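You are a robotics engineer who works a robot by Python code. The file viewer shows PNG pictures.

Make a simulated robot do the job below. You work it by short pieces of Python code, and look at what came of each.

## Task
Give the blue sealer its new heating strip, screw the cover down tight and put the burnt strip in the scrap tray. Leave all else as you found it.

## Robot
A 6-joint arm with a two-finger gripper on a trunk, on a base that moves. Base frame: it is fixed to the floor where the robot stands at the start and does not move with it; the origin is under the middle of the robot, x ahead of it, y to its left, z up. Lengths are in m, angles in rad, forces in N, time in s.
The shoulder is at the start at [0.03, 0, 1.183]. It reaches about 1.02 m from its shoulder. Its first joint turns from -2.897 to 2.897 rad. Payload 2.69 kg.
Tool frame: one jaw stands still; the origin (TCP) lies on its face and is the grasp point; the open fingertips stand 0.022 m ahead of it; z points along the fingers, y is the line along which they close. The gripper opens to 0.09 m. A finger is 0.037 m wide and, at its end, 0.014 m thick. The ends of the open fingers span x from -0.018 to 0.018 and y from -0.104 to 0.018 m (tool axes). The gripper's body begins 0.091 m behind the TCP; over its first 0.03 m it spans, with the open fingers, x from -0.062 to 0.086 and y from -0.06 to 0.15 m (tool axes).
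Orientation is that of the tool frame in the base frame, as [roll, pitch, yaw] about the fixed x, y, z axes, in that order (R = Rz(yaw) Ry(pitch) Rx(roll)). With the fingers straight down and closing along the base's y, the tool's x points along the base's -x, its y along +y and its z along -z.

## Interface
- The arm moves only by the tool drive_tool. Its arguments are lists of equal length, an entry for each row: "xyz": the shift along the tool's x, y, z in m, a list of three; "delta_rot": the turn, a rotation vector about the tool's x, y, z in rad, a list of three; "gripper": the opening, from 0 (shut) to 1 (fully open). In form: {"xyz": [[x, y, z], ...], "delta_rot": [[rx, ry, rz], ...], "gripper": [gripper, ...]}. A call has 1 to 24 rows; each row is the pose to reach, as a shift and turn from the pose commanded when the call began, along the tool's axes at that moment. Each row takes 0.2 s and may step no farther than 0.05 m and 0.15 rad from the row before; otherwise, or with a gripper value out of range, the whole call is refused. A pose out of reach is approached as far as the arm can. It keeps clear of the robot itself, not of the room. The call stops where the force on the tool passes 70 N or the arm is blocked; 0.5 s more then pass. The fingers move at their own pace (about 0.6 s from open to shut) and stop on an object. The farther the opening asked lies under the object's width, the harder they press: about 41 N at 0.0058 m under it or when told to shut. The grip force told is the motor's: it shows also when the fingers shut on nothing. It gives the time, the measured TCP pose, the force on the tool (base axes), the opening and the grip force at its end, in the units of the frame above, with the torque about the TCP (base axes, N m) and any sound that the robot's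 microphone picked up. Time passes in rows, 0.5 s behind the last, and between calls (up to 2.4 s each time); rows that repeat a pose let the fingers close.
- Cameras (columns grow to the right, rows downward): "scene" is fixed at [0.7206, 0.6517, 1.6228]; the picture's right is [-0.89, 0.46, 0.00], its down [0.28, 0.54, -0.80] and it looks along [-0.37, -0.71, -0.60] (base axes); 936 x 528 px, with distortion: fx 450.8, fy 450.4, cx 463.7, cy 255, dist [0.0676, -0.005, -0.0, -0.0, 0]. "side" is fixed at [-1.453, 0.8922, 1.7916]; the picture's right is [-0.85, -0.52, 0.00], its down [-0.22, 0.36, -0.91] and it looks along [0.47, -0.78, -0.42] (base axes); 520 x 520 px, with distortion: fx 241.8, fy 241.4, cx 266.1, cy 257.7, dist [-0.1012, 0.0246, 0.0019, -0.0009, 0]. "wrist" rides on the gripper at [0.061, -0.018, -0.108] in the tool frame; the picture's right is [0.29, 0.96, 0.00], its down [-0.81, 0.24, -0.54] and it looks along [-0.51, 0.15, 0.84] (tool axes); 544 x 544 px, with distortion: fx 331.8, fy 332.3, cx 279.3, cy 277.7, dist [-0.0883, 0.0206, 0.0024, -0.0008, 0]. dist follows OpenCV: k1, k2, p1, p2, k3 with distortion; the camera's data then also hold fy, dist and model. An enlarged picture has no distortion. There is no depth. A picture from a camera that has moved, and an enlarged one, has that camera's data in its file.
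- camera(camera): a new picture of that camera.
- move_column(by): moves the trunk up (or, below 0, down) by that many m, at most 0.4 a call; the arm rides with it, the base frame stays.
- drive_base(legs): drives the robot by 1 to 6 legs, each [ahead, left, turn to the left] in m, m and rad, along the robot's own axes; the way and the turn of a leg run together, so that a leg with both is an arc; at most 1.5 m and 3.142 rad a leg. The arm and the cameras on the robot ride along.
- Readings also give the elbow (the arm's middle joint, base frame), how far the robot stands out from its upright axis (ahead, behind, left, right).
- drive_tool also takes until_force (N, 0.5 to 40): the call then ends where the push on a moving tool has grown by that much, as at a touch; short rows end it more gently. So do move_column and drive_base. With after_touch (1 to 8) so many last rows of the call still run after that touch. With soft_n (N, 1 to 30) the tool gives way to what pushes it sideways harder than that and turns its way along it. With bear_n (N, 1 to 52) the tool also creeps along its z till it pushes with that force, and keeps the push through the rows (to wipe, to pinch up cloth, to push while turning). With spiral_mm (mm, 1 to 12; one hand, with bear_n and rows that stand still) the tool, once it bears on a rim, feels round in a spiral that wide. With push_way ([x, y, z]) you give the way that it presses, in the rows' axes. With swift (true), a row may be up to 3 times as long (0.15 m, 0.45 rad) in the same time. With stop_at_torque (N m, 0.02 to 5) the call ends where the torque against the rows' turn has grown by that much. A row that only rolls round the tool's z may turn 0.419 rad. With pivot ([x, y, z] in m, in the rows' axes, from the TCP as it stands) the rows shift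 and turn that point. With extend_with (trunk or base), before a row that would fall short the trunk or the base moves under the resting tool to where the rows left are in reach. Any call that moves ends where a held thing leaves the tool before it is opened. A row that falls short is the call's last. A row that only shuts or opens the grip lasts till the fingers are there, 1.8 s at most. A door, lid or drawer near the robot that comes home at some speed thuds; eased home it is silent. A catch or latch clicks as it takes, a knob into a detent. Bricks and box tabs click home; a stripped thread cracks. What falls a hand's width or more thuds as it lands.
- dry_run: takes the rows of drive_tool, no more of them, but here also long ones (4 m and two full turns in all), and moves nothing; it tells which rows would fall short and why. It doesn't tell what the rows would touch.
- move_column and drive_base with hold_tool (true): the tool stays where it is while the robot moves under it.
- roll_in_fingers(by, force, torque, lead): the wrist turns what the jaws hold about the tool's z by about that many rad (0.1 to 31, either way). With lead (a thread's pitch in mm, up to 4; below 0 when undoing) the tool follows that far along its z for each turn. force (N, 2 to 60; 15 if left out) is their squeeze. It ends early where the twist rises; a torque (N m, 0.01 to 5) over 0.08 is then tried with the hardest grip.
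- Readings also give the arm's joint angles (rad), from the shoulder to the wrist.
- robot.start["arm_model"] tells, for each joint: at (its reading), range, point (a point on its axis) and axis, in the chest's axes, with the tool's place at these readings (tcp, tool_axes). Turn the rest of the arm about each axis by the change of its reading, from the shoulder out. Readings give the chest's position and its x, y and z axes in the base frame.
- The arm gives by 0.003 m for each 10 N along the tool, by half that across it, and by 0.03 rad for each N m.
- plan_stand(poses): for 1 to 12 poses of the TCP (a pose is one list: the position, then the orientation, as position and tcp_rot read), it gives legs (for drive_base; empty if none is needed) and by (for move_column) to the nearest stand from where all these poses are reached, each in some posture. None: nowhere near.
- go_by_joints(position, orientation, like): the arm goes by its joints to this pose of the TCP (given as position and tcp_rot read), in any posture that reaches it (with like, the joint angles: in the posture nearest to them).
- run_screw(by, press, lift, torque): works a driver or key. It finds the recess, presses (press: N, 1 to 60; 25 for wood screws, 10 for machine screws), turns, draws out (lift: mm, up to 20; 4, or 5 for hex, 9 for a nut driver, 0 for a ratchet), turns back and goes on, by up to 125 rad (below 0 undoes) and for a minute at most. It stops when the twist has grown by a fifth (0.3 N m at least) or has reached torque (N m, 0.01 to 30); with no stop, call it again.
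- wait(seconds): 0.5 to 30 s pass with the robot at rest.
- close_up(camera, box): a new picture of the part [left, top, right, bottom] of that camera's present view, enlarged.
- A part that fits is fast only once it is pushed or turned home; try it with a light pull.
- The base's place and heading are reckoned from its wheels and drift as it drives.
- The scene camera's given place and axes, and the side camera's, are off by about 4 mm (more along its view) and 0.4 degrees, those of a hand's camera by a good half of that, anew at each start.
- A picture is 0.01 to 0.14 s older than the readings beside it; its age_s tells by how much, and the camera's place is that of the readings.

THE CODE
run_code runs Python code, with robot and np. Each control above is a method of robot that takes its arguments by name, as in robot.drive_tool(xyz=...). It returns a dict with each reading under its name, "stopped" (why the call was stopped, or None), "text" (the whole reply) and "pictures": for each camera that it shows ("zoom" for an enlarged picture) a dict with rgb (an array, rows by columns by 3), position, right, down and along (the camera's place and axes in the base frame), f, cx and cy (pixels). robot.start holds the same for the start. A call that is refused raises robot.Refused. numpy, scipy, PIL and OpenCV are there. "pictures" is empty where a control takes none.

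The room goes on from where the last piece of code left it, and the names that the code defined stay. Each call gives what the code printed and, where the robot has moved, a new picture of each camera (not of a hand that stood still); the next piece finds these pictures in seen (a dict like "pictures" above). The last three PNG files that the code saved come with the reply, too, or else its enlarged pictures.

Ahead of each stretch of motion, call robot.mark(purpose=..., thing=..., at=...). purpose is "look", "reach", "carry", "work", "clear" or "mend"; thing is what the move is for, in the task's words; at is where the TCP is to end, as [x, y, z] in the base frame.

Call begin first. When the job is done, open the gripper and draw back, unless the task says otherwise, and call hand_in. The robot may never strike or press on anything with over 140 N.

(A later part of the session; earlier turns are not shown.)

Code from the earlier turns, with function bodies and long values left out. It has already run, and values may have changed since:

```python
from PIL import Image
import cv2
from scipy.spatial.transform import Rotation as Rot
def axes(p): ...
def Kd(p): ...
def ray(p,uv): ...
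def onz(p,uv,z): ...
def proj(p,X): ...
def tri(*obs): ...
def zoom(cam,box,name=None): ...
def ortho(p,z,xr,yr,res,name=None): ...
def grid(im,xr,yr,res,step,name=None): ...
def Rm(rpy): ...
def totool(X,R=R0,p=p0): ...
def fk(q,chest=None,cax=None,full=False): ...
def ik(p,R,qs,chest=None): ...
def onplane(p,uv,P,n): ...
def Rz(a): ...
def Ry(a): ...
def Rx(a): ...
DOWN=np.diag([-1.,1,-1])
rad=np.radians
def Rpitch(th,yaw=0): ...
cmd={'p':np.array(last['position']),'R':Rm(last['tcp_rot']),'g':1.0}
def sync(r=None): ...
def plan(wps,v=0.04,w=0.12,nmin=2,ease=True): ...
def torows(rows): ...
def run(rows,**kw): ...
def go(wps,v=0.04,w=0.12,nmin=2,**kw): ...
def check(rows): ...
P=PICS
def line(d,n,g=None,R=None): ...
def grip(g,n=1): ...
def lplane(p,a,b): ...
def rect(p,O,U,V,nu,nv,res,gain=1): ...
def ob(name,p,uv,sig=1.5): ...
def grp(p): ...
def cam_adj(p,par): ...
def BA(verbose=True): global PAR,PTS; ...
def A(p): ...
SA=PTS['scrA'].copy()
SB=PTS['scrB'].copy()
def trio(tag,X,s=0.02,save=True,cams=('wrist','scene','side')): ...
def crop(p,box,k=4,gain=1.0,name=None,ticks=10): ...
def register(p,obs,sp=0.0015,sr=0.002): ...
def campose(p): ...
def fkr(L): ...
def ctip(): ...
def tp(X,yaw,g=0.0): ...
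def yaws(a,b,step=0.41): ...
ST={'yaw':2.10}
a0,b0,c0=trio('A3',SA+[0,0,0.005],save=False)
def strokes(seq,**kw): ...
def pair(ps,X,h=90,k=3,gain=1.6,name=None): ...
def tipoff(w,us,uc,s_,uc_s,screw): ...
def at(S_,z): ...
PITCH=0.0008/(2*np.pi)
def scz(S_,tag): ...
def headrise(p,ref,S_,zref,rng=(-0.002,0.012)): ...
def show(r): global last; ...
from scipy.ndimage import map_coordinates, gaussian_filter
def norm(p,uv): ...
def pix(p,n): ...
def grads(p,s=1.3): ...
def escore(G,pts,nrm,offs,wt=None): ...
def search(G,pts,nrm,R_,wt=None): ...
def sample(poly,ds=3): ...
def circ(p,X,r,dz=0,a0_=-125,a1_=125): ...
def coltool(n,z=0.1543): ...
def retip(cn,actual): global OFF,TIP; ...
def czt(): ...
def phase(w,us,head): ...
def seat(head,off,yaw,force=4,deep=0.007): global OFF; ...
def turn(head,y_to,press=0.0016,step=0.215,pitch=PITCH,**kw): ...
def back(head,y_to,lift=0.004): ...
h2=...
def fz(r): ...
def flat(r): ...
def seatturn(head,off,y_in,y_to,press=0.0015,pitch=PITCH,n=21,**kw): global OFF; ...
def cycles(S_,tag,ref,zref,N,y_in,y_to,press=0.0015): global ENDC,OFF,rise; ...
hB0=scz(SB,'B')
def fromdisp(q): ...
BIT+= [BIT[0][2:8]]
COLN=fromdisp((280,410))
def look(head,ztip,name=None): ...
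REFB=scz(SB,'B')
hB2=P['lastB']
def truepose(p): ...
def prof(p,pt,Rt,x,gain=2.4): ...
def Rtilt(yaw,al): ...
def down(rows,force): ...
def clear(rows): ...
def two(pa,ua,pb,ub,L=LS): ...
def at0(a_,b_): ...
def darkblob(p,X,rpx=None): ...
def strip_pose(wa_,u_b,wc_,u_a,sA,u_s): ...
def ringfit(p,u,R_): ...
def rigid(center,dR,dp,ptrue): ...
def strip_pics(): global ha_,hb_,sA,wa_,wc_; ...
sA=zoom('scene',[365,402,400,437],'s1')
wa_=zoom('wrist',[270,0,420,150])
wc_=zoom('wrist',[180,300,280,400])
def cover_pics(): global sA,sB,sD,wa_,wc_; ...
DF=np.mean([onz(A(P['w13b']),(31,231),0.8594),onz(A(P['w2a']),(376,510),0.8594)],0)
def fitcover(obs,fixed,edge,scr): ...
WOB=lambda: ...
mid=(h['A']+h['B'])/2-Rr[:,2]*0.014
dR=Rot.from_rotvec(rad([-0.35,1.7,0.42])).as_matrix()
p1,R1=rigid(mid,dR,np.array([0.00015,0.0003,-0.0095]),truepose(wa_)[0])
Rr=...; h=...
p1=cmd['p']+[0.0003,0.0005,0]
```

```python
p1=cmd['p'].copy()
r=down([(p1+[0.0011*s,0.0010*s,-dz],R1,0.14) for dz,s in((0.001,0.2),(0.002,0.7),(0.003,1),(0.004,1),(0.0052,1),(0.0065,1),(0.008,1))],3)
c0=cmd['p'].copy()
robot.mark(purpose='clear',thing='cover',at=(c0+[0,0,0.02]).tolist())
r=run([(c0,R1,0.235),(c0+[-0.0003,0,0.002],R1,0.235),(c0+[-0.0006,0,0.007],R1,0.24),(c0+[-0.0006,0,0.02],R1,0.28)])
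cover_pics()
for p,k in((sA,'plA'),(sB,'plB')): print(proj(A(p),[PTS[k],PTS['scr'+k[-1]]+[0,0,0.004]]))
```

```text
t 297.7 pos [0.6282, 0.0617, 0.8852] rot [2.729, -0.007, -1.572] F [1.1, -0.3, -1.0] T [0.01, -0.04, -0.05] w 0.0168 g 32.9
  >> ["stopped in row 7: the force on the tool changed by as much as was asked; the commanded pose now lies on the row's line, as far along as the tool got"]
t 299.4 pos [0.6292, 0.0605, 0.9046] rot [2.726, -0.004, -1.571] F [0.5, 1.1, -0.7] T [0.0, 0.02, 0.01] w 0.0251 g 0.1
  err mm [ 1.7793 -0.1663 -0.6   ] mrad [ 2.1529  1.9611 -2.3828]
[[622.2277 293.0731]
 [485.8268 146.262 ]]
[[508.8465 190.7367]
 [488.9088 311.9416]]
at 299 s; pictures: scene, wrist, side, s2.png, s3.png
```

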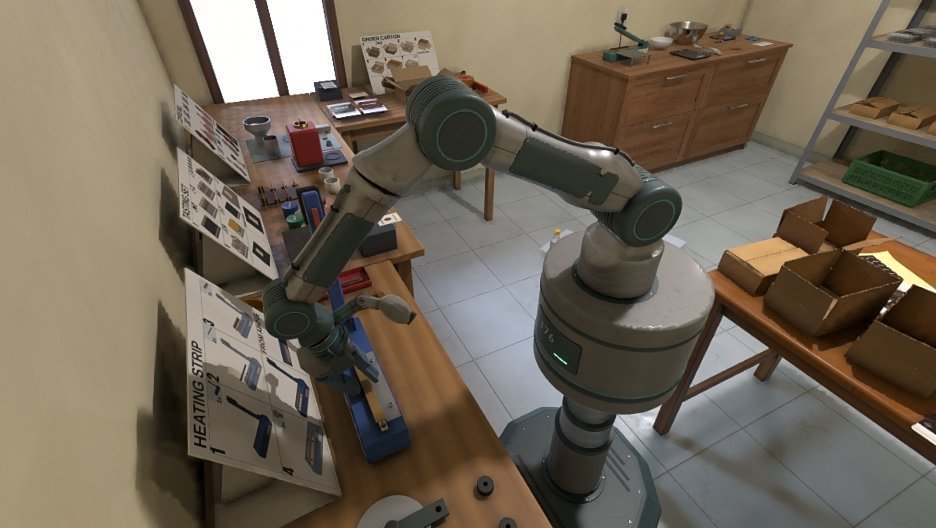

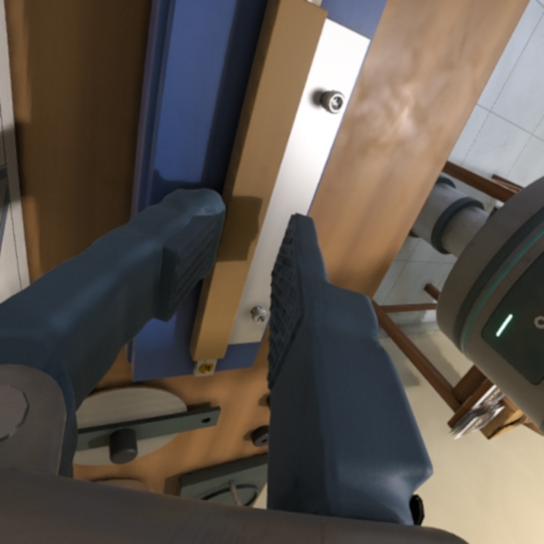

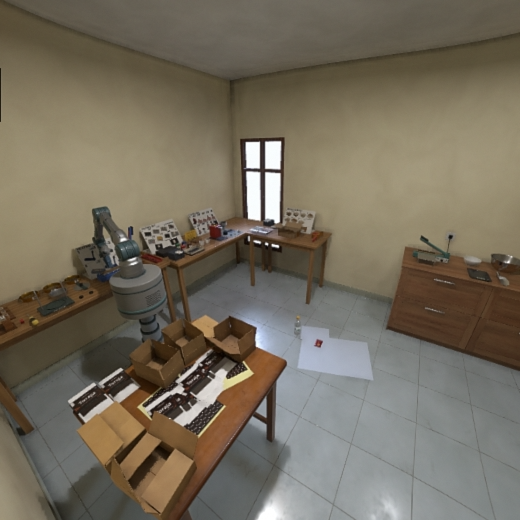

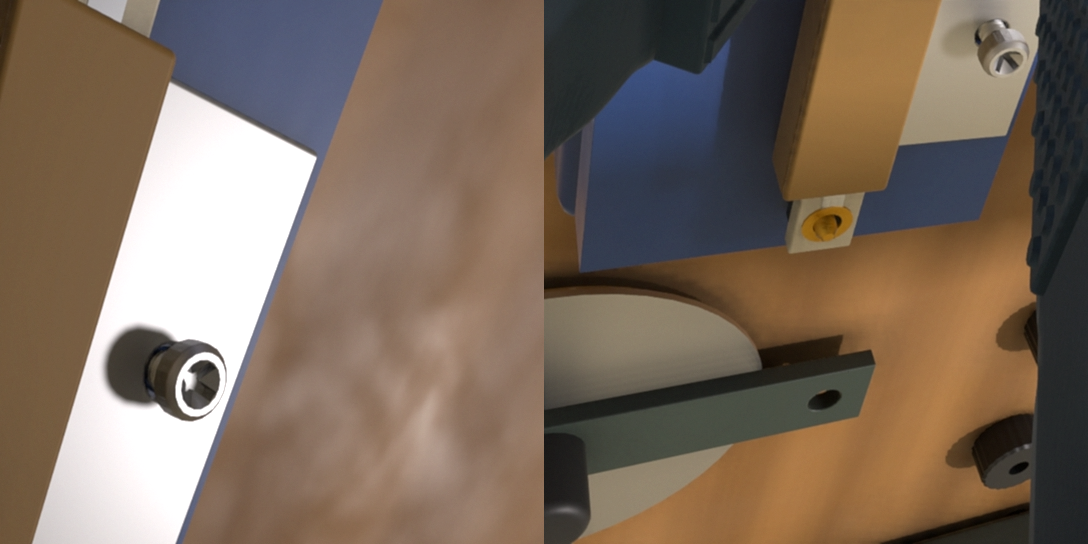

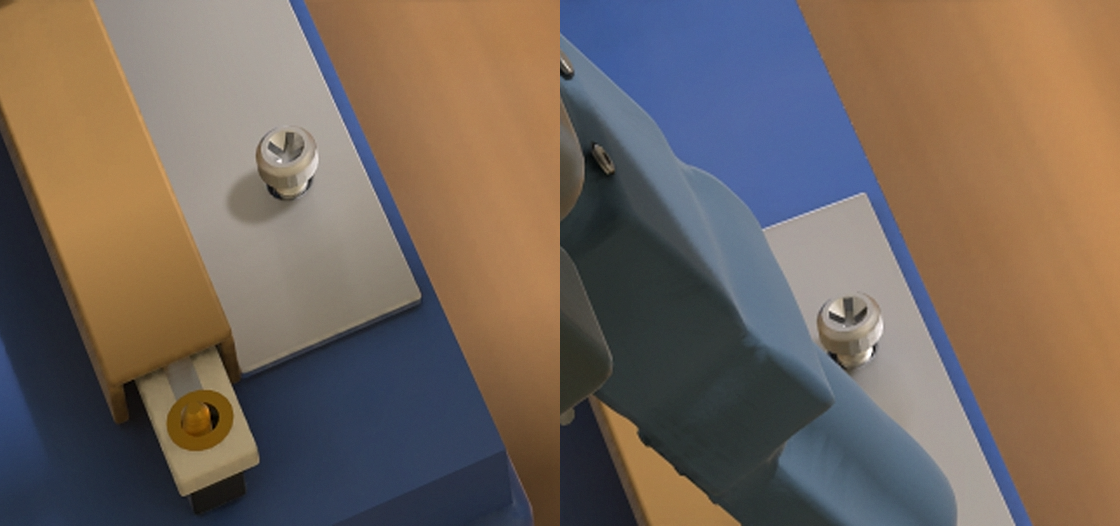

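```python
cmd['p']=cmd['p']+[0.0008,0.0005,-0.0003];cmd['R']=Rot.from_rotvec([0,0,-0.0028]).as_matrix()@cmd['R']
zz=zoom('side',[25,310,60,345],'s1')
robot.mark(purpose='reach',thing='screwdriver',at=[0.442,0.720,0.820])
RH=Rpitch(3.4,0.02)
rows=plan([([0.60,0.10,0.965],Rtilt(1.35,14),0.35),([0.48,0.32,1.03],Rz(0.45)@Rpitch(87),0.45),([0.385,0.56,1.03],Rpitch(63),0.52),([0.385,0.71,0.96],Rpitch(34),0.55),([0.418,0.7245,0.862],Rpitch(6,0.02),0.55),([0.4415,0.7245,0.826],RH,0.53)],v=0.047,w=0.142)
print(len(rows));check(rows)
r=run(rows)
P['w31']=robot.camera(camera='wrist')['pictures']['wrist']
P['w31a']=zoom('wrist',[130,160,310,340]);Image.fromarray(np.clip(P['w31a']['rgb'].astype(float)*1.8,0,255).astype('u1')).save('s2.png')
```

```text
24
0 [0.6216 0.0696 0.9225] [ 0.1228  0.8907  0.      1.558  -0.0366  1.0635 -1.6129] True 0.0
3 [0.5757 0.1387 0.9875] [ 0.037   0.5912  0.      1.9081  0.0854  0.8221 -1.2522] True 0.0
6 [0.5215 0.236  1.0209] [-0.1836  0.3895  0.      2.144   0.116   0.6445 -0.6649] True 0.0
9 [0.466  0.3483 1.03  ] [-0.5321  0.2963  0.      2.2691 -0.0558  0.473   0.188 ] True 0.0
12 [0.4053 0.471  1.03  ] [-0.9551  0.3225  0.      2.271  -0.6419  0.4095  1.3637] True 0.0
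15 [0.385  0.6039 1.0229] [-1.2605  0.5467  0.      2.005  -1.0377  0.6726  2.125 ] True 0.0
18 [0.385  0.7099 0.9603] [-1.4219  0.9276  0.      1.6732 -1.3507  0.9959  2.4897] True 0.0
21 [0.4099 0.7241 0.8799] [-1.4449  1.3013  0.      1.4414 -1.6313  1.3482  2.737 ] True 0.0
23 [0.4415 0.7245 0.826 ] [-1.3974  1.5026  0.      1.2462 -1.7274  1.4422  2.7531] True 0.0
every row is in reach
t 304.7 pos [0.4401, 0.7237, 0.8248] rot [3.13, 1.507, -3.135] F [-0.4, 0.4, 0.2] T [-0.01, 0.01, 0.0] w 0.0491 g 0.1
  err mm [-1.4 -0.8 -1.2] mrad [ 0.654   4.4641 -1.8366]
at 305 s; pictures: scene, wrist, side, s1.png, s2.png
```

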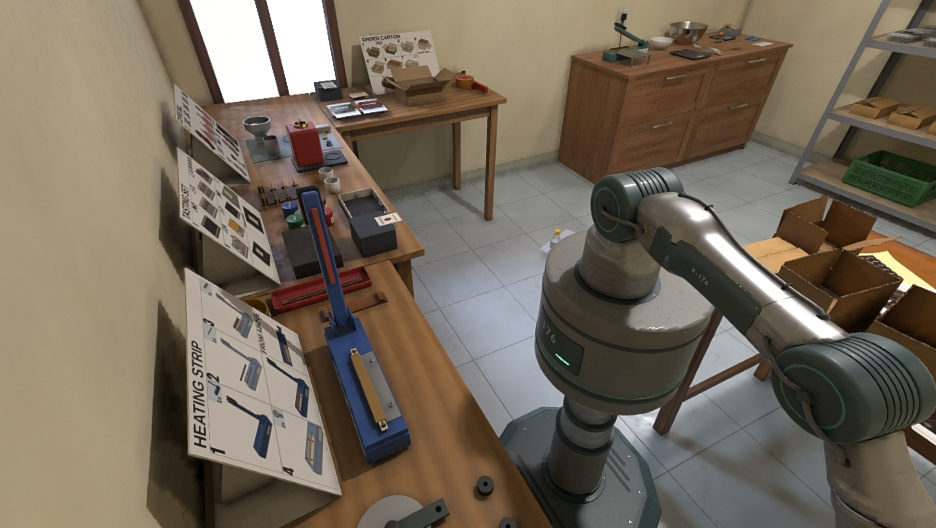

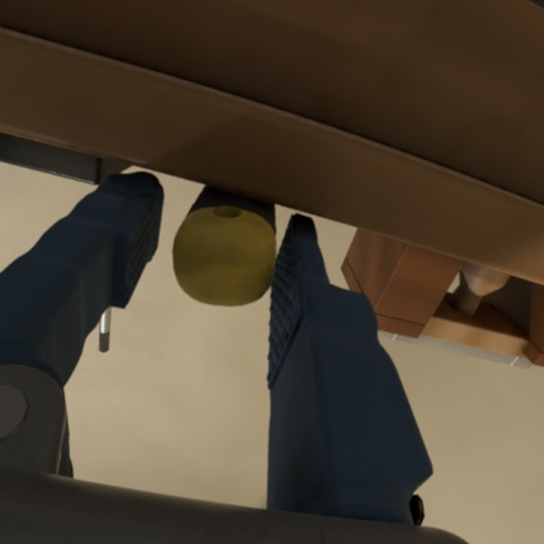

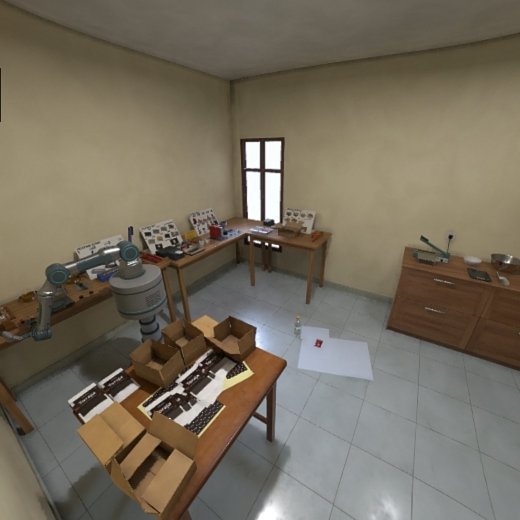

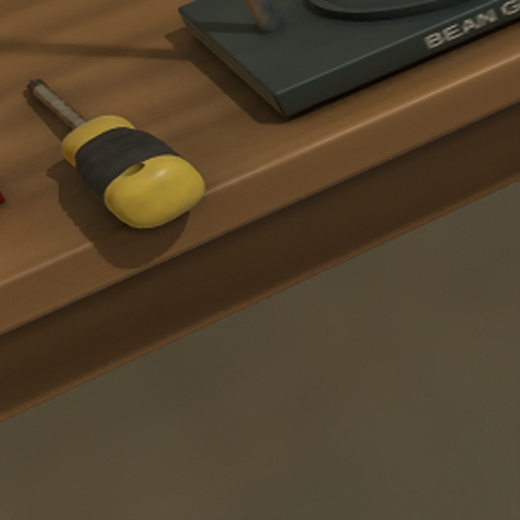

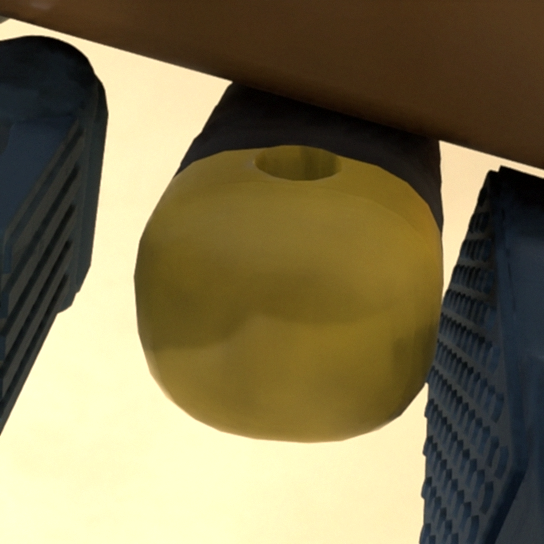

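```python
r=go([(cmd['p']+[0.003,-0.0035,-0.005],RH,None)],nmin=2,until_force=3)
if r['stopped']: cmd['R']=RH
r=run([(cmd['p'],cmd['R'],0.0)]*2)
assert 0.03<r['gripper_width']<0.034
P['w32a']=zoom('wrist',[130,160,310,340]);Image.fromarray(np.clip(np.hstack([P['w9a']['rgb'],P['w32a']['rgb']]).astype(float)*1.8,0,255).astype('u1')).save('s1.png')
hA=scz(SA,'A');hB=scz(SB,'B');P['A_up']=hA;P['B_up']=hB
Image.fromarray(np.hstack([rect(A(hA),SA+[0,0,0.004],[1,0,0],[0,-1,0],400,400,0.00003,1.6),rect(A(hB),SB+[0,0,0.004],[1,0,0],[0,-1,0],400,400,0.00003,1.6)])).save('s2.png')
```

```text
t 306.2 pos [0.4419, 0.7219, 0.8215] rot [3.13, 1.507, -3.128] F [-0.2, -0.3, 0.3] T [0.02, -0.02, 0.01] w 0.0491 g 0.0
  err mm [-2.6  0.9  0.5] mrad [0.6384 4.4664 5.1634]
t 307.1 pos [0.4416, 0.7216, 0.8213] rot [3.128, 1.512, -3.129] F [-0.3, 0.4, 0.1] T [0.03, 0.04, 0.08] w 0.0323 g 40.8
  >> ['mean force: [0.15, -0.3, 0.27]']
  err mm [-2.9  0.6  0.3] mrad [ 0.8112 -0.5317  6.1616]
at 307 s; pictures: scene, wrist, side, s1.png, s2.png
```

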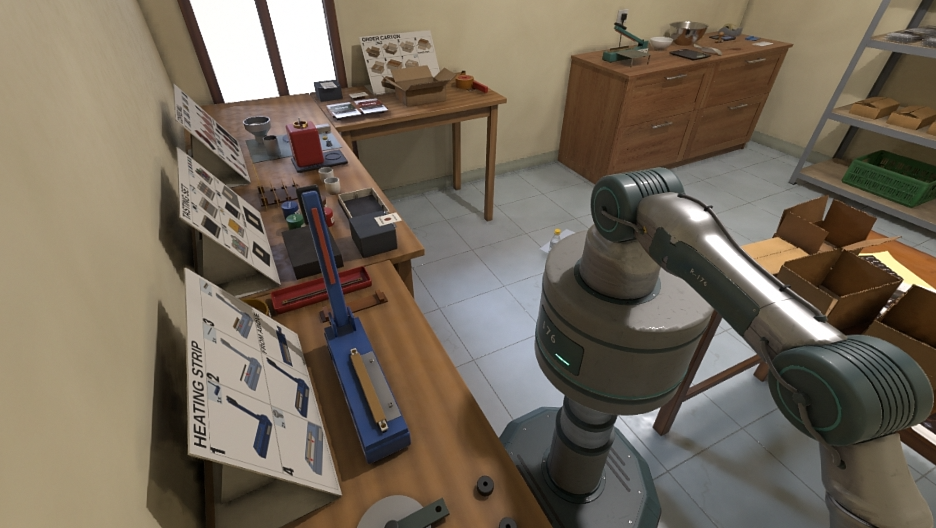

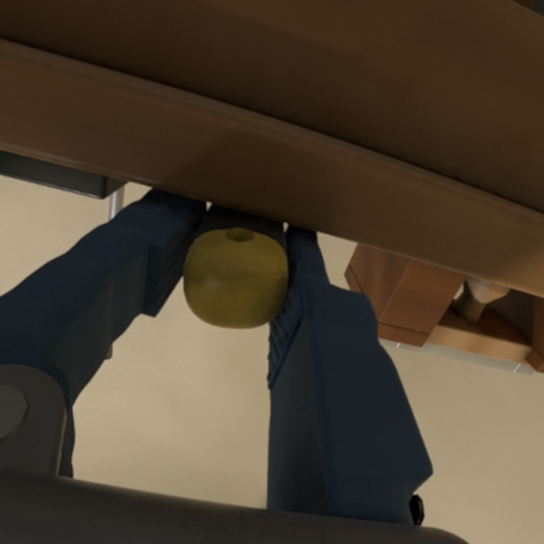

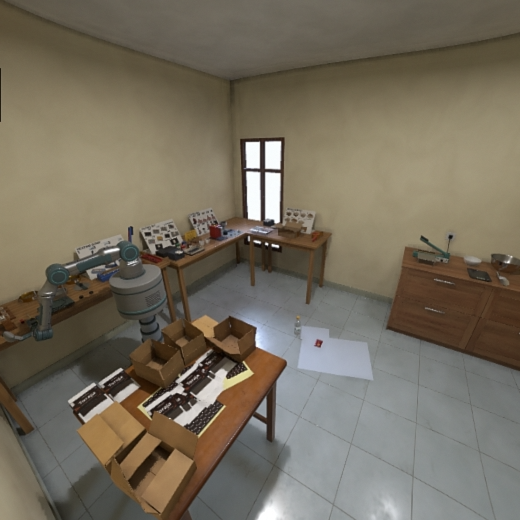

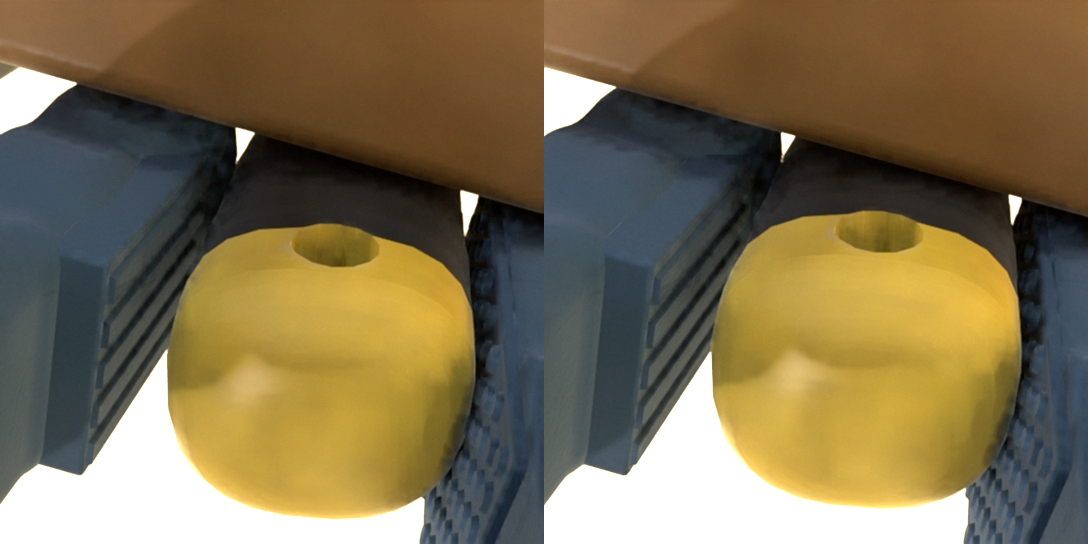

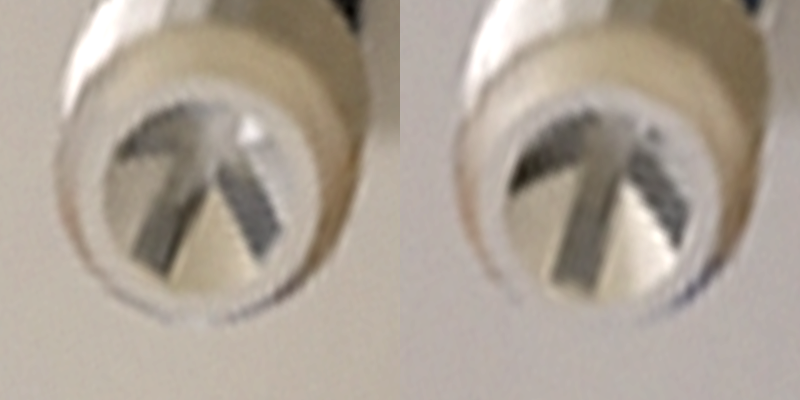

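```python
EDGE3=(cmd['p'].copy(),cmd['R'].copy())
TIP=np.array([0.005,-0.019,0.1695]);OFF=np.array([0,0,0.002])
YT0=2.48
robot.mark(purpose='carry',thing='screwdriver',at=tp(at(SA,0.879),YT0)[0].tolist())
pe=tp(at(SA,0.879),YT0)
rows=plan([([0.427,0.721,0.865],Rpitch(5),None),([0.37,0.70,0.98],Rpitch(35),None),([0.38,0.56,1.07],Rpitch(65),None),([0.46,0.37,1.10],Rz(0.45)@Rpitch(87),None),([0.545,0.22,1.105],Rz(1.5)@DOWN,None),(pe[0]+[-0.003,0.008,0.03],Rz(2.38)@DOWN,None),pe],v=0.047,w=0.142)
print(len(rows));tips=np.array([p+R@TIP for p,R,g in rows]);print(tips[::3])
r=run(rows);ST['yaw']=YT0
BIT_B,COLN_B=BIT,COLN
BIT=[norm(a0,[(222,415),(246,308),(248,294),(276,288),(294,262),(298,286),(324,301),(327,308),(313,420)]),norm(a0,[(246,315),(255,304),(268,297),(288,295),(302,299),(316,311),(323,328)])];BIT+=[BIT[0][2:8]];COLN=norm(a0,(284,334))
rise=0.004;head=SA+[0,0,rise]
off,cn,sc,im,w,us=look(head,czt(),'s1');print(off,sc,coltool(cn),phase(w,us,head))
h=scz(SA,'A');pair([h],SA+[0,0,0.016],h=110,name='s2');print(proj(A(h),np.r_[SA[:2]+off,czt()+0.0163]))
sd=zoom('side',[92,252,120,282],'s3')
```

```text
29
[[0.6051 0.7038 0.8253]
 [0.5325 0.6921 0.8691]
 [0.4808 0.6327 0.8974]
 [0.4454 0.5096 0.9184]
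 [0.4672 0.3873 0.9291]
 [0.5029 0.3045 0.9329]
 [0.5401 0.2517 0.935 ]
 [0.5688 0.2048 0.9354]
 [0.5907 0.1606 0.9288]
 [0.6043 0.1247 0.9035]]
t 310.6 pos [0.4736, 0.3392, 1.1006] rot [-3.135, 0.044, -2.533] F [0.3, 0.0, -0.5] T [-0.03, 0.06, -0.02] w 0.0318 g 40.9
t 314.6 pos [0.5898, 0.1085, 1.0499] rot [3.138, -0.002, -0.668] F [0.0, -1.0, -1.0] T [-0.03, 0.01, 0.01] w 0.0318 g 40.9
  err mm [ 0.0634 -0.4779 -0.6   ] mrad [-4.0614  0.6422 -6.4109]
[ 0.0016 -0.0017] (np.float64(0.75), np.float64(0.68)) [ 0.0053 -0.0166  0.1543] (np.float64(0.5200648338283078), np.float64(0.9162978572970231))
[[434.7052 137.6157]]
at 315 s; pictures: scene, wrist, side, s1.png, s2.png, s3.png
```

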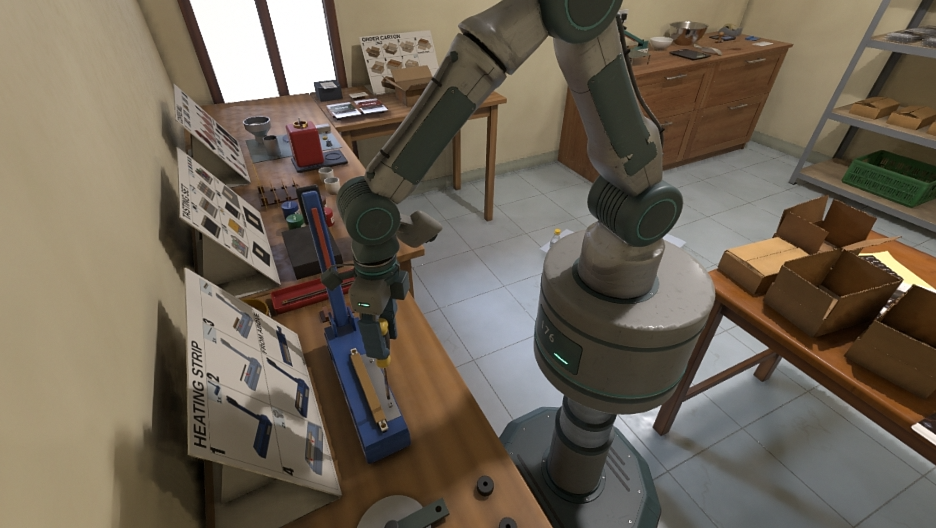

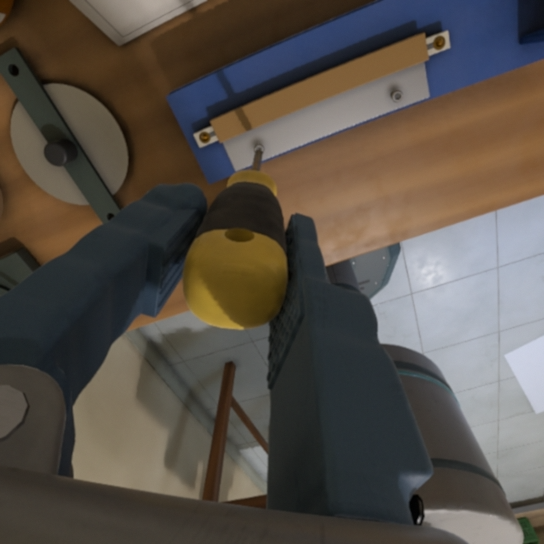

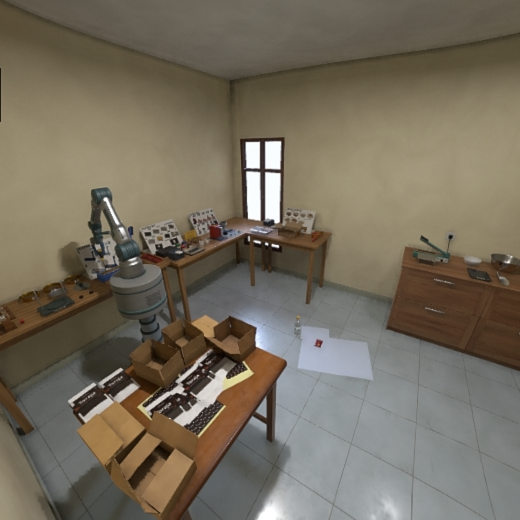

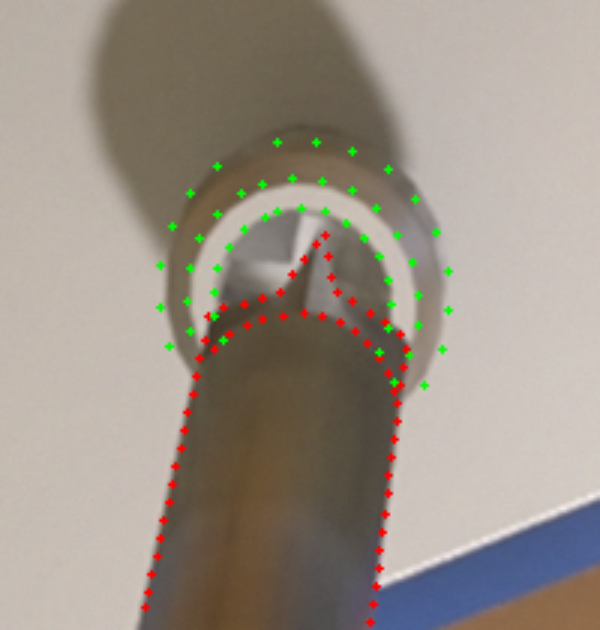

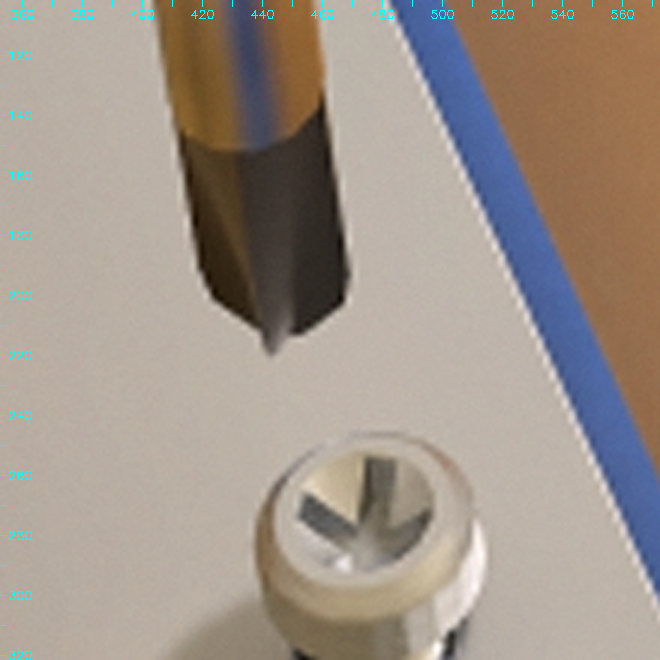

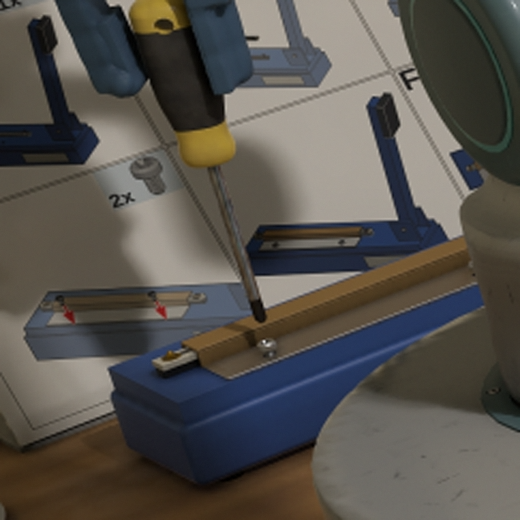

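```python
OFF[2]-=0.001
def headrise(p,ref,S_,zref,rng=None):
    """match the head's front top ring with the picture ref, freely in two directions"""
    u=proj(A(ref),np.array(S_)+[0,0,zref])[0];k=proj(A(ref),np.array(S_)+[0,0,zref+0.001])[0]-u
    ts=np.radians(np.arange(-20,181,4));Xs=np.array([[r_*np.cos(t),r_*np.sin(t),-max(0,r_-0.0038)*1.3] for t in ts for r_ in np.arange(0.0032,0.00505,0.00015)])
    U=proj(A(ref),np.array(S_)+[0,0,zref]+Xs);T=map_coordinates(ref['rgb'].astype(float).mean(2),[U[:,1],U[:,0]],order=1);T-=T.mean()
    I=p['rgb'].astype(float).mean(2);dz=np.arange(-5,1.5,0.05)+(0.004-zref)*1e3;dx=np.arange(-5,5.1,0.5)
    D=dz[:,None,None]*k+dx[None,:,None]*np.array([1,0]);Q=U[None,None]+D[:,:,None]
    V=map_coordinates(I,[Q[...,1].ravel(),Q[...,0].ravel()],order=1).reshape(Q.shape[:3]);V-=V.mean(2,keepdims=True)
    C=(V@T)/np.sqrt((V*V).sum(2)*(T@T));i,j=np.unravel_index(C.argmax(),C.shape)
    return zref+dz[i]*1e-3,float(C[i,j]),float(dx[j])
print([np.round(headrise(q,P['A_up'],SA,0.004),5) for q in(P['A1scene'],P['A6scene'],h2,P['lastA'])],[np.round(headrise(q,P['B_up'],SB,0.004),5) for q in(hB0,REFB,hB2)])
robot.mark(purpose='work',thing='front cover screw',at=tp(at(SA,0.862),0)[0].tolist())
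BIAS=np.array([0.0009,0.0003,0]);ENDC=np.zeros(2);YT1=YT0-1.5*np.pi-0.04
off,cn,sc,im1,w,us=look(head,czt());retip(cn,np.r_[head[:2]+off,0]);print(TIP,OFF)
r=seatturn(head,off,YT0,YT1,press=0.0015)
s_=scz(SA,'A');print(headrise(s_,P['A_up'],SA,0.004),fz(r),flat(r))
off,cn,sc,im2,w,us=look(head,head[2]-0.004,'s1');print(off,sc,coltool(cn))
pair([P['A_up'],s_],SA+[0,0,0.004],h=65,k=4,name='s2');
```

```text
[array([0.0001, 0.9359, 0.    ]), array([0.0016, 0.8626, 0.    ]), array([ 0.0029,  0.861 , -0.5   ]), array([ 0.0031,  0.8715, -3.5   ])] [array([0.0001, 0.9562, 0.    ]), array([-0.0003,  0.874 ,  0.    ]), array([ 0.0034,  0.9126, -2.5   ])]
[ 0.0053 -0.0184  0.1695] [-0.0019  0.0011  0.001 ]
t 319.8 pos [0.6146, 0.1046, 1.035] rot [-3.14, -0.003, 0.868] F [1.2, -0.2, 6.3] T [0.0, -0.03, 0.0] w 0.0318 g 40.6
(np.float64(0.002949999999999986), 0.848173489186246, 0.0) 7.3 [ 0.6286 -0.7112]
[0.0001 0.0003] (np.float64(0.77), np.float64(0.58)) [ 0.0048 -0.0166  0.1543]
at 320 s; pictures: scene, wrist, side, s1.png, s2.png
```

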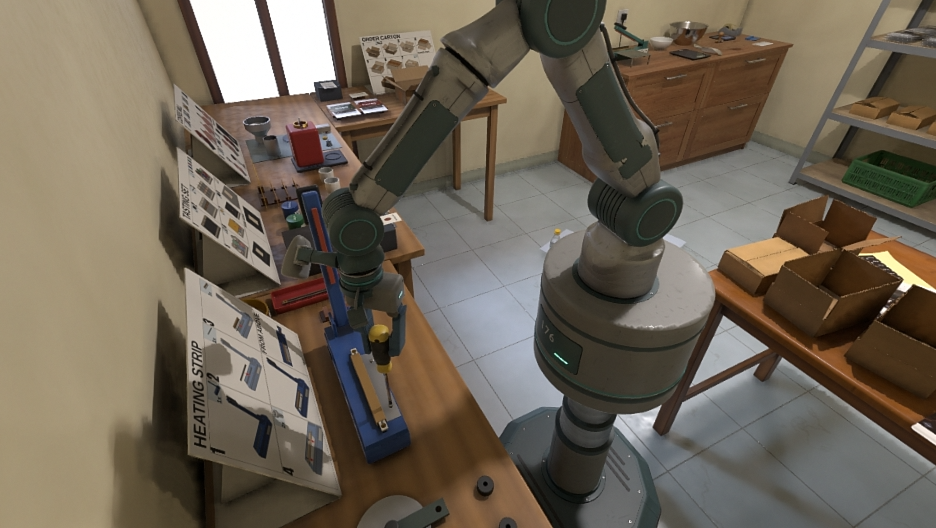

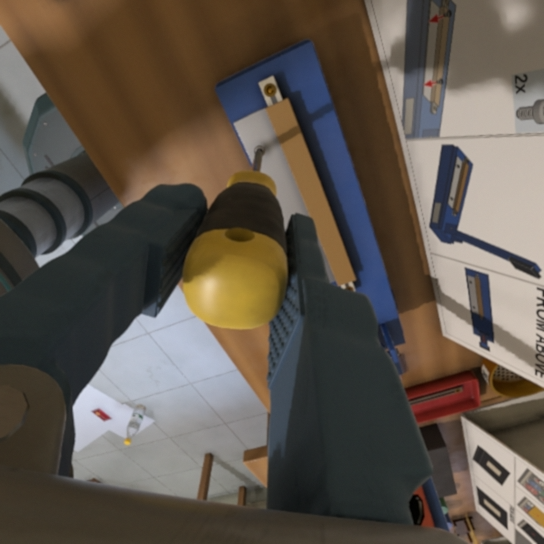

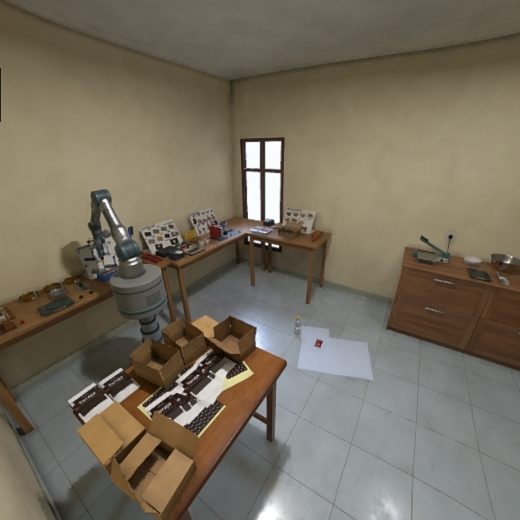

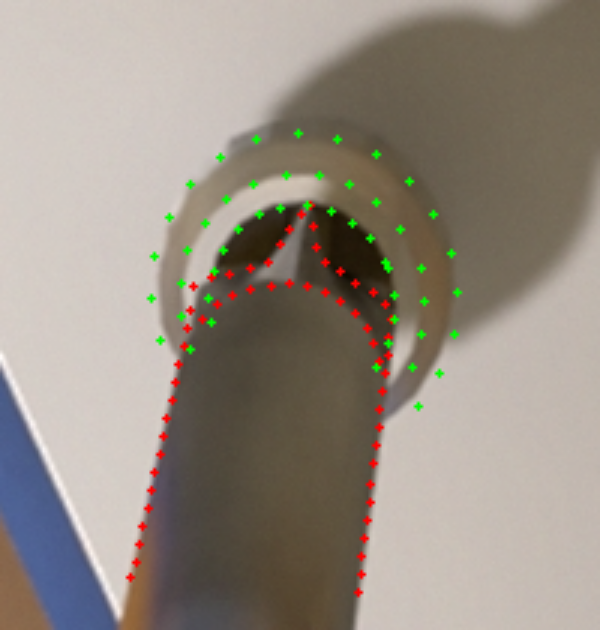

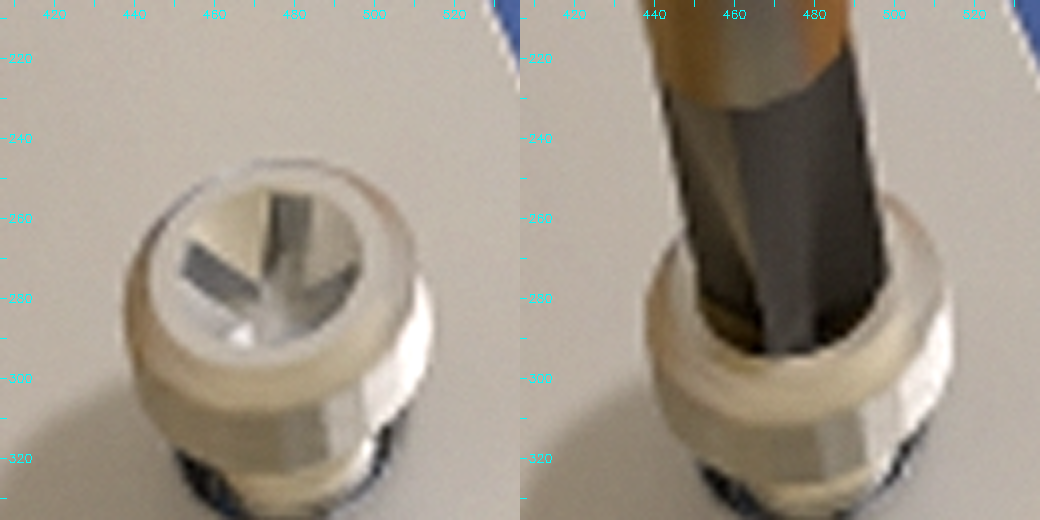

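```python
import inspect
print(YT0,YT1,PITCH)
rise=0.0034
robot.mark(purpose="work",thing="front cover screw: screw it down",at=[float(x) for x in tp(SA+[0,0,-0.0035],YT1)[0]])
head=SA+[0,0,rise]
r=back(head,YT0)
off,cn,sc,im1,w,us=look(head,czt());print('hover off',off*1e3,sc,coltool(cn)[:2]*1e3)
s_=scz(SA,'A');print(headrise(s_,P['A_up'],SA,0.004));print('phase',phase(w,us,head))
Image.fromarray(im1).save('s1.png');pair([P['A_up'],s_,P['A1scene']],SA+[0,0,0.004],k=2,name='s2.png')
```

```text
2.48 -2.2723889803846897 0.00012732395447351627
t 323.3 pos [0.5877, 0.109, 1.0424] rot [3.137, 0.0, -0.668] F [0.1, -0.1, -0.8] T [-0.03, 0.0, -0.01] w 0.0318 g 40.8
hover off [-2.1967 -0.6459] (np.float64(0.72), np.float64(0.66)) [  4.8474 -16.36  ]
(np.float64(0.003299999999999985), 0.9151901117246568, 0.0)
phase (np.float64(0.6181883675759664), np.float64(1.0471975511965976))
at 323 s; pictures: scene, wrist, side, s1.png, s2.png.png
```

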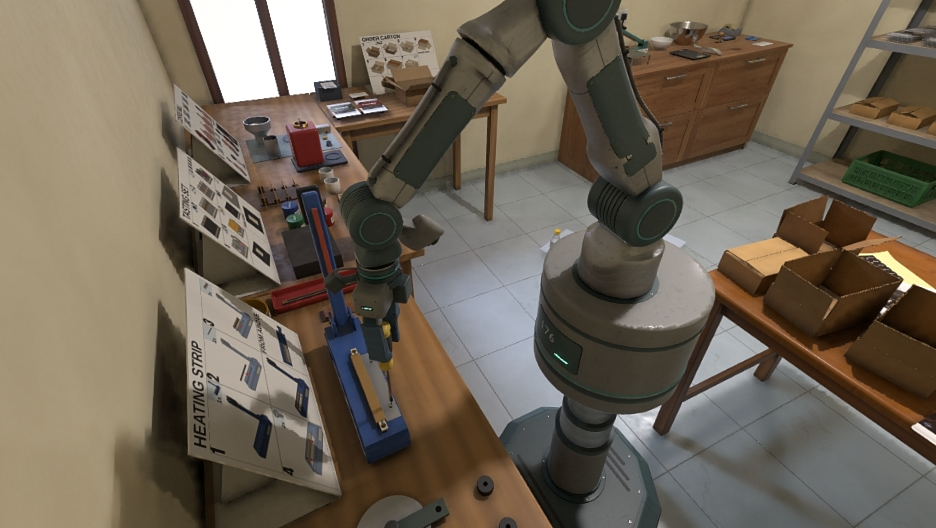

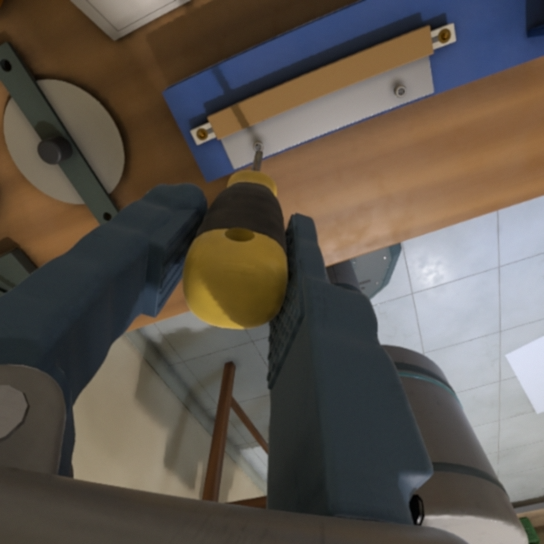

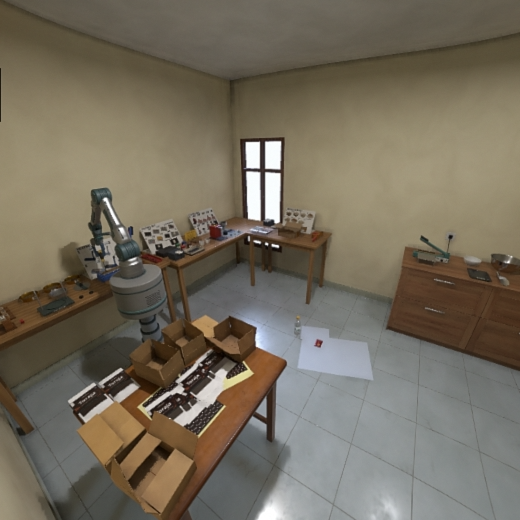

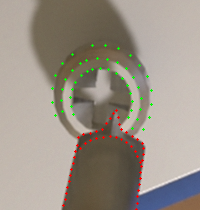

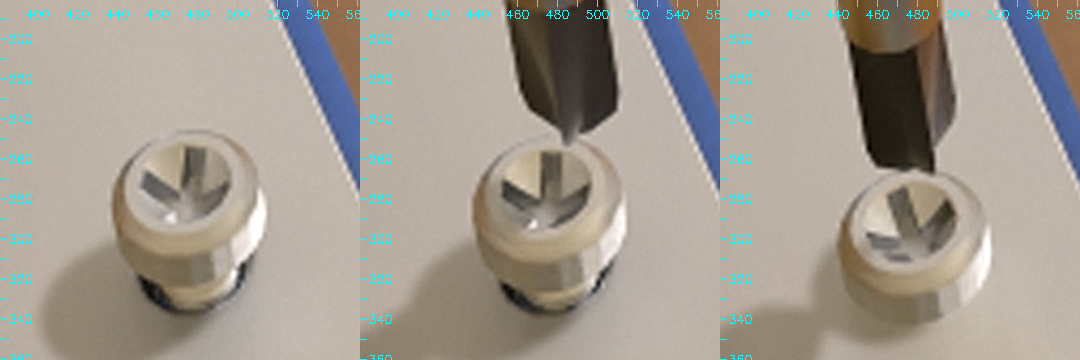

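```python
def cycles2(S_,tag,ref,N,y_in,y_to,press=0.0018,tq=0.5):
    global rise,OFF,ENDC
    ims=[]
    for k in range(N):
        head=S_+[0,0,rise]
        if abs(ST['yaw']-y_in)>1:
            r=back(head,y_in)
            if r['stopped']: break
        off,cn,sc,im1,w,us=look(head,czt());s_=scz(S_,tag);nr,q_,dx=headrise(s_,ref,S_,0.004);ph=phase(w,us,head)
        print('  hover off',off*1e3,np.round(sc,2),coltool(cn)[:2]*1e3,'rise meas',round(nr*1e3,2),round(q_,2),'exp',round(rise*1e3,2),'phase',np.round(ph,2))
        sim=cv2.resize(pair([s_],S_+[0,0,0.004],k=1),(200,200))
        if min(sc)<0.4 or np.linalg.norm(off)>0.005 or abs(nr-rise)>0.0004: ims.append(np.vstack([im1,sim]));print('CHECK');break
        retip(cn,np.r_[head[:2]+off,0])
        r=seatturn(head,off,y_in,y_to,press)
        if r['stopped']: break
        rise=rise-PITCH*1.5*np.pi
        off,cn,sc,im2,w,us=look(S_+[0,0,rise],S_[2]+rise-0.0035)
        print('  end off',off*1e3,np.round(sc,2),coltool(cn)[:2]*1e3,'Fz',fz(r),'Flat',flat(r),'Tz',r['torque'][2])
        ims.append(np.vstack([im1,sim,im2]))
        if np.linalg.norm(off)>0.002 or abs(r['torque'][2])>0.1 or fz(r)>13: print('CHECK2');break
        OFF[2]+=np.clip(0.5*(fz(r)*0.0003-press),-0.0006,0.0006)
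        ENDC=np.clip(ENDC+0.0003*flat(r),-0.002,0.002)
    if ims: Image.fromarray(np.hstack([np.pad(i,((0,640-i.shape[0]),(0,0),(0,0))) for i in ims])).save('s1.png')
YT0=2.52
cycles2(SA,'A',P['A_up'],2,YT0,YT1)
print(rise,OFF,ENDC)
```

```text
hover off [-2.1967 -0.6459] [0.72 0.66] [  4.8474 -16.36  ] rise meas 3.3 0.91 exp 3.4 phase [0.62 1.05]
t 328.7 pos [0.616, 0.1081, 1.0348] rot [3.137, 0.013, 0.871] F [-1.0, -1.9, 6.9] T [-0.25, 0.17, 0.04] w 0.0318 g 40.8
  end off [0.3077 0.5657] [0.79 0.58] [  4.3606 -16.2956] Fz 7.9 Flat [-0.4641 -2.0862] Tz 0.04
t 332.2 pos [0.5895, 0.1101, 1.0415] rot [3.137, 0.002, -0.626] F [-0.2, -0.3, -0.8] T [-0.02, 0.02, 0.02] w 0.0318 g 41.1
  hover off [-0.3122  1.2374] [0.73 0.65] [  4.1871 -16.2221] rise meas 2.8 0.91 exp 2.8 phase [0.5  1.05]
t 337.6 pos [0.6159, 0.1067, 1.0347] rot [-3.14, 0.004, 0.87] F [0.0, 0.2, 5.2] T [-0.01, 0.11, 0.0] w 0.0318 g 40.9
  end off [0.3615 0.648 ] [0.8  0.59] [  4.079  -16.0187] Fz 6.2 Flat [-0.2207 -0.584 ] Tz 0.0
0.0022 [-0.0006  0.0009  0.0013] [-0.0002 -0.0008]
at 338 s; pictures: scene, wrist, side, s1.png
```

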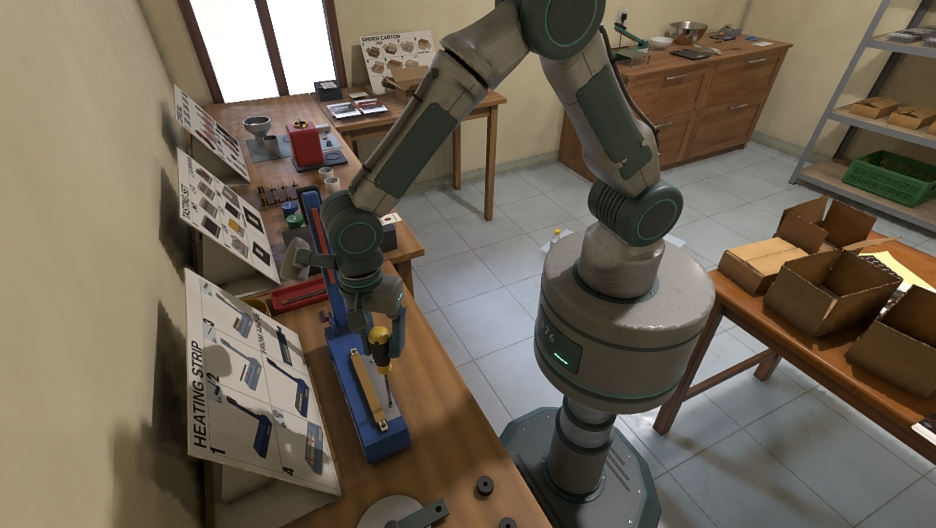

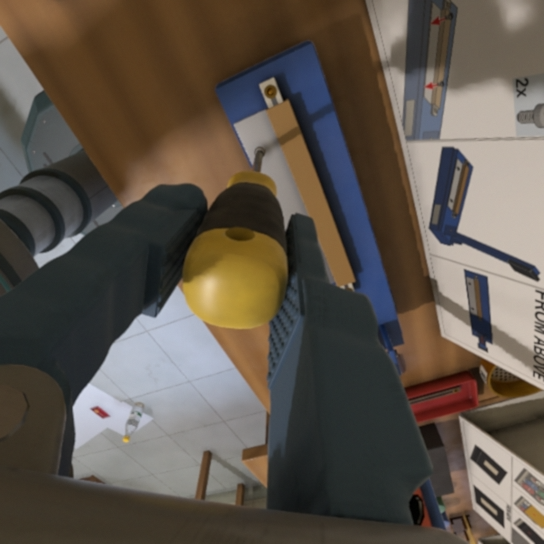

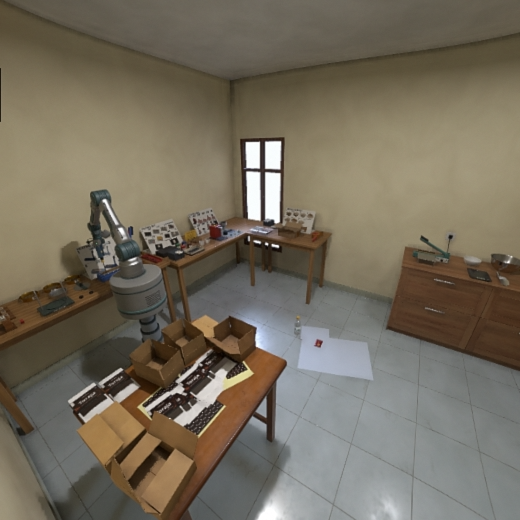

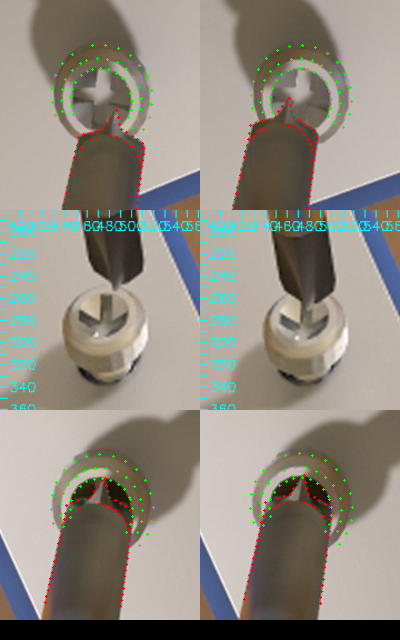

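```python
cycles2(SA,'A',P['A_up'],3,YT0,YT1)
print(rise,OFF,ENDC)
```

```text
t 341.7 pos [0.5906, 0.1092, 1.041] rot [3.139, 0.001, -0.619] F [0.2, -0.3, -1.1] T [-0.04, 0.03, 0.03] w 0.0318 g 40.5
  hover off [-0.4842  0.1916] [0.72 0.64] [  4.0164 -15.9009] rise meas 2.3 0.92 exp 2.2 phase [0.52 0.99]
t 346.9 pos [0.6151, 0.1065, 1.0335] rot [3.139, -0.003, 0.865] F [0.7, 0.4, 4.4] T [0.07, -0.01, -0.07] w 0.0318 g 40.5
  end off [0.0232 0.359 ] [0.77 0.6 ] [  3.5934 -15.8256] Fz 5.4 Flat [ 0.3833 -0.0483] Tz -0.07
t 350.5 pos [0.5905, 0.109, 1.0414] rot [3.137, 0.0, -0.63] F [-0.1, 0.4, -1.1] T [-0.02, 0.02, 0.02] w 0.0318 g 40.5
  hover off [-0.8107 -0.9287] [0.75 0.67] [  3.7368 -15.615 ] rise meas 1.6 0.93 exp 1.6 phase [0.57 1.05]
t 355.8 pos [0.6147, 0.1075, 1.0338] rot [3.141, 0.004, 0.864] F [-0.3, 0.2, 3.8] T [0.0, 0.02, 0.02] w 0.0318 g 40.9
  end off [0.4216 0.4569] [0.81 0.6 ] [  3.6989 -15.5035] Fz 4.8 Flat [ 0.1979 -0.3786] Tz 0.02
t 359.4 pos [0.5906, 0.11, 1.0409] rot [3.138, -0.002, -0.63] F [0.8, -0.5, -0.6] T [-0.01, 0.05, 0.01] w 0.0318 g 40.8
  hover off [-0.0407  0.3265] [0.7  0.71] [  3.4942 -15.4123] rise meas 1.1 0.94 exp 1.0 phase [0.56 1.07]
t 364.7 pos [0.6162, 0.1082, 1.0318] rot [-3.135, 0.007, 0.865] F [0.4, -1.8, 3.8] T [-0.01, 0.02, -0.02] w 0.0318 g 40.9
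  end off [0.5144 0.5368] [0.77 0.59] [  3.5224 -15.3184] Fz 4.8 Flat [ 0.2341 -0.4391] Tz -0.02
0.0004000000000000005 [-0.0004  0.001   0.0009] [ 0.     -0.0011]
at 365 s; pictures: scene, wrist, side, s1.png
```

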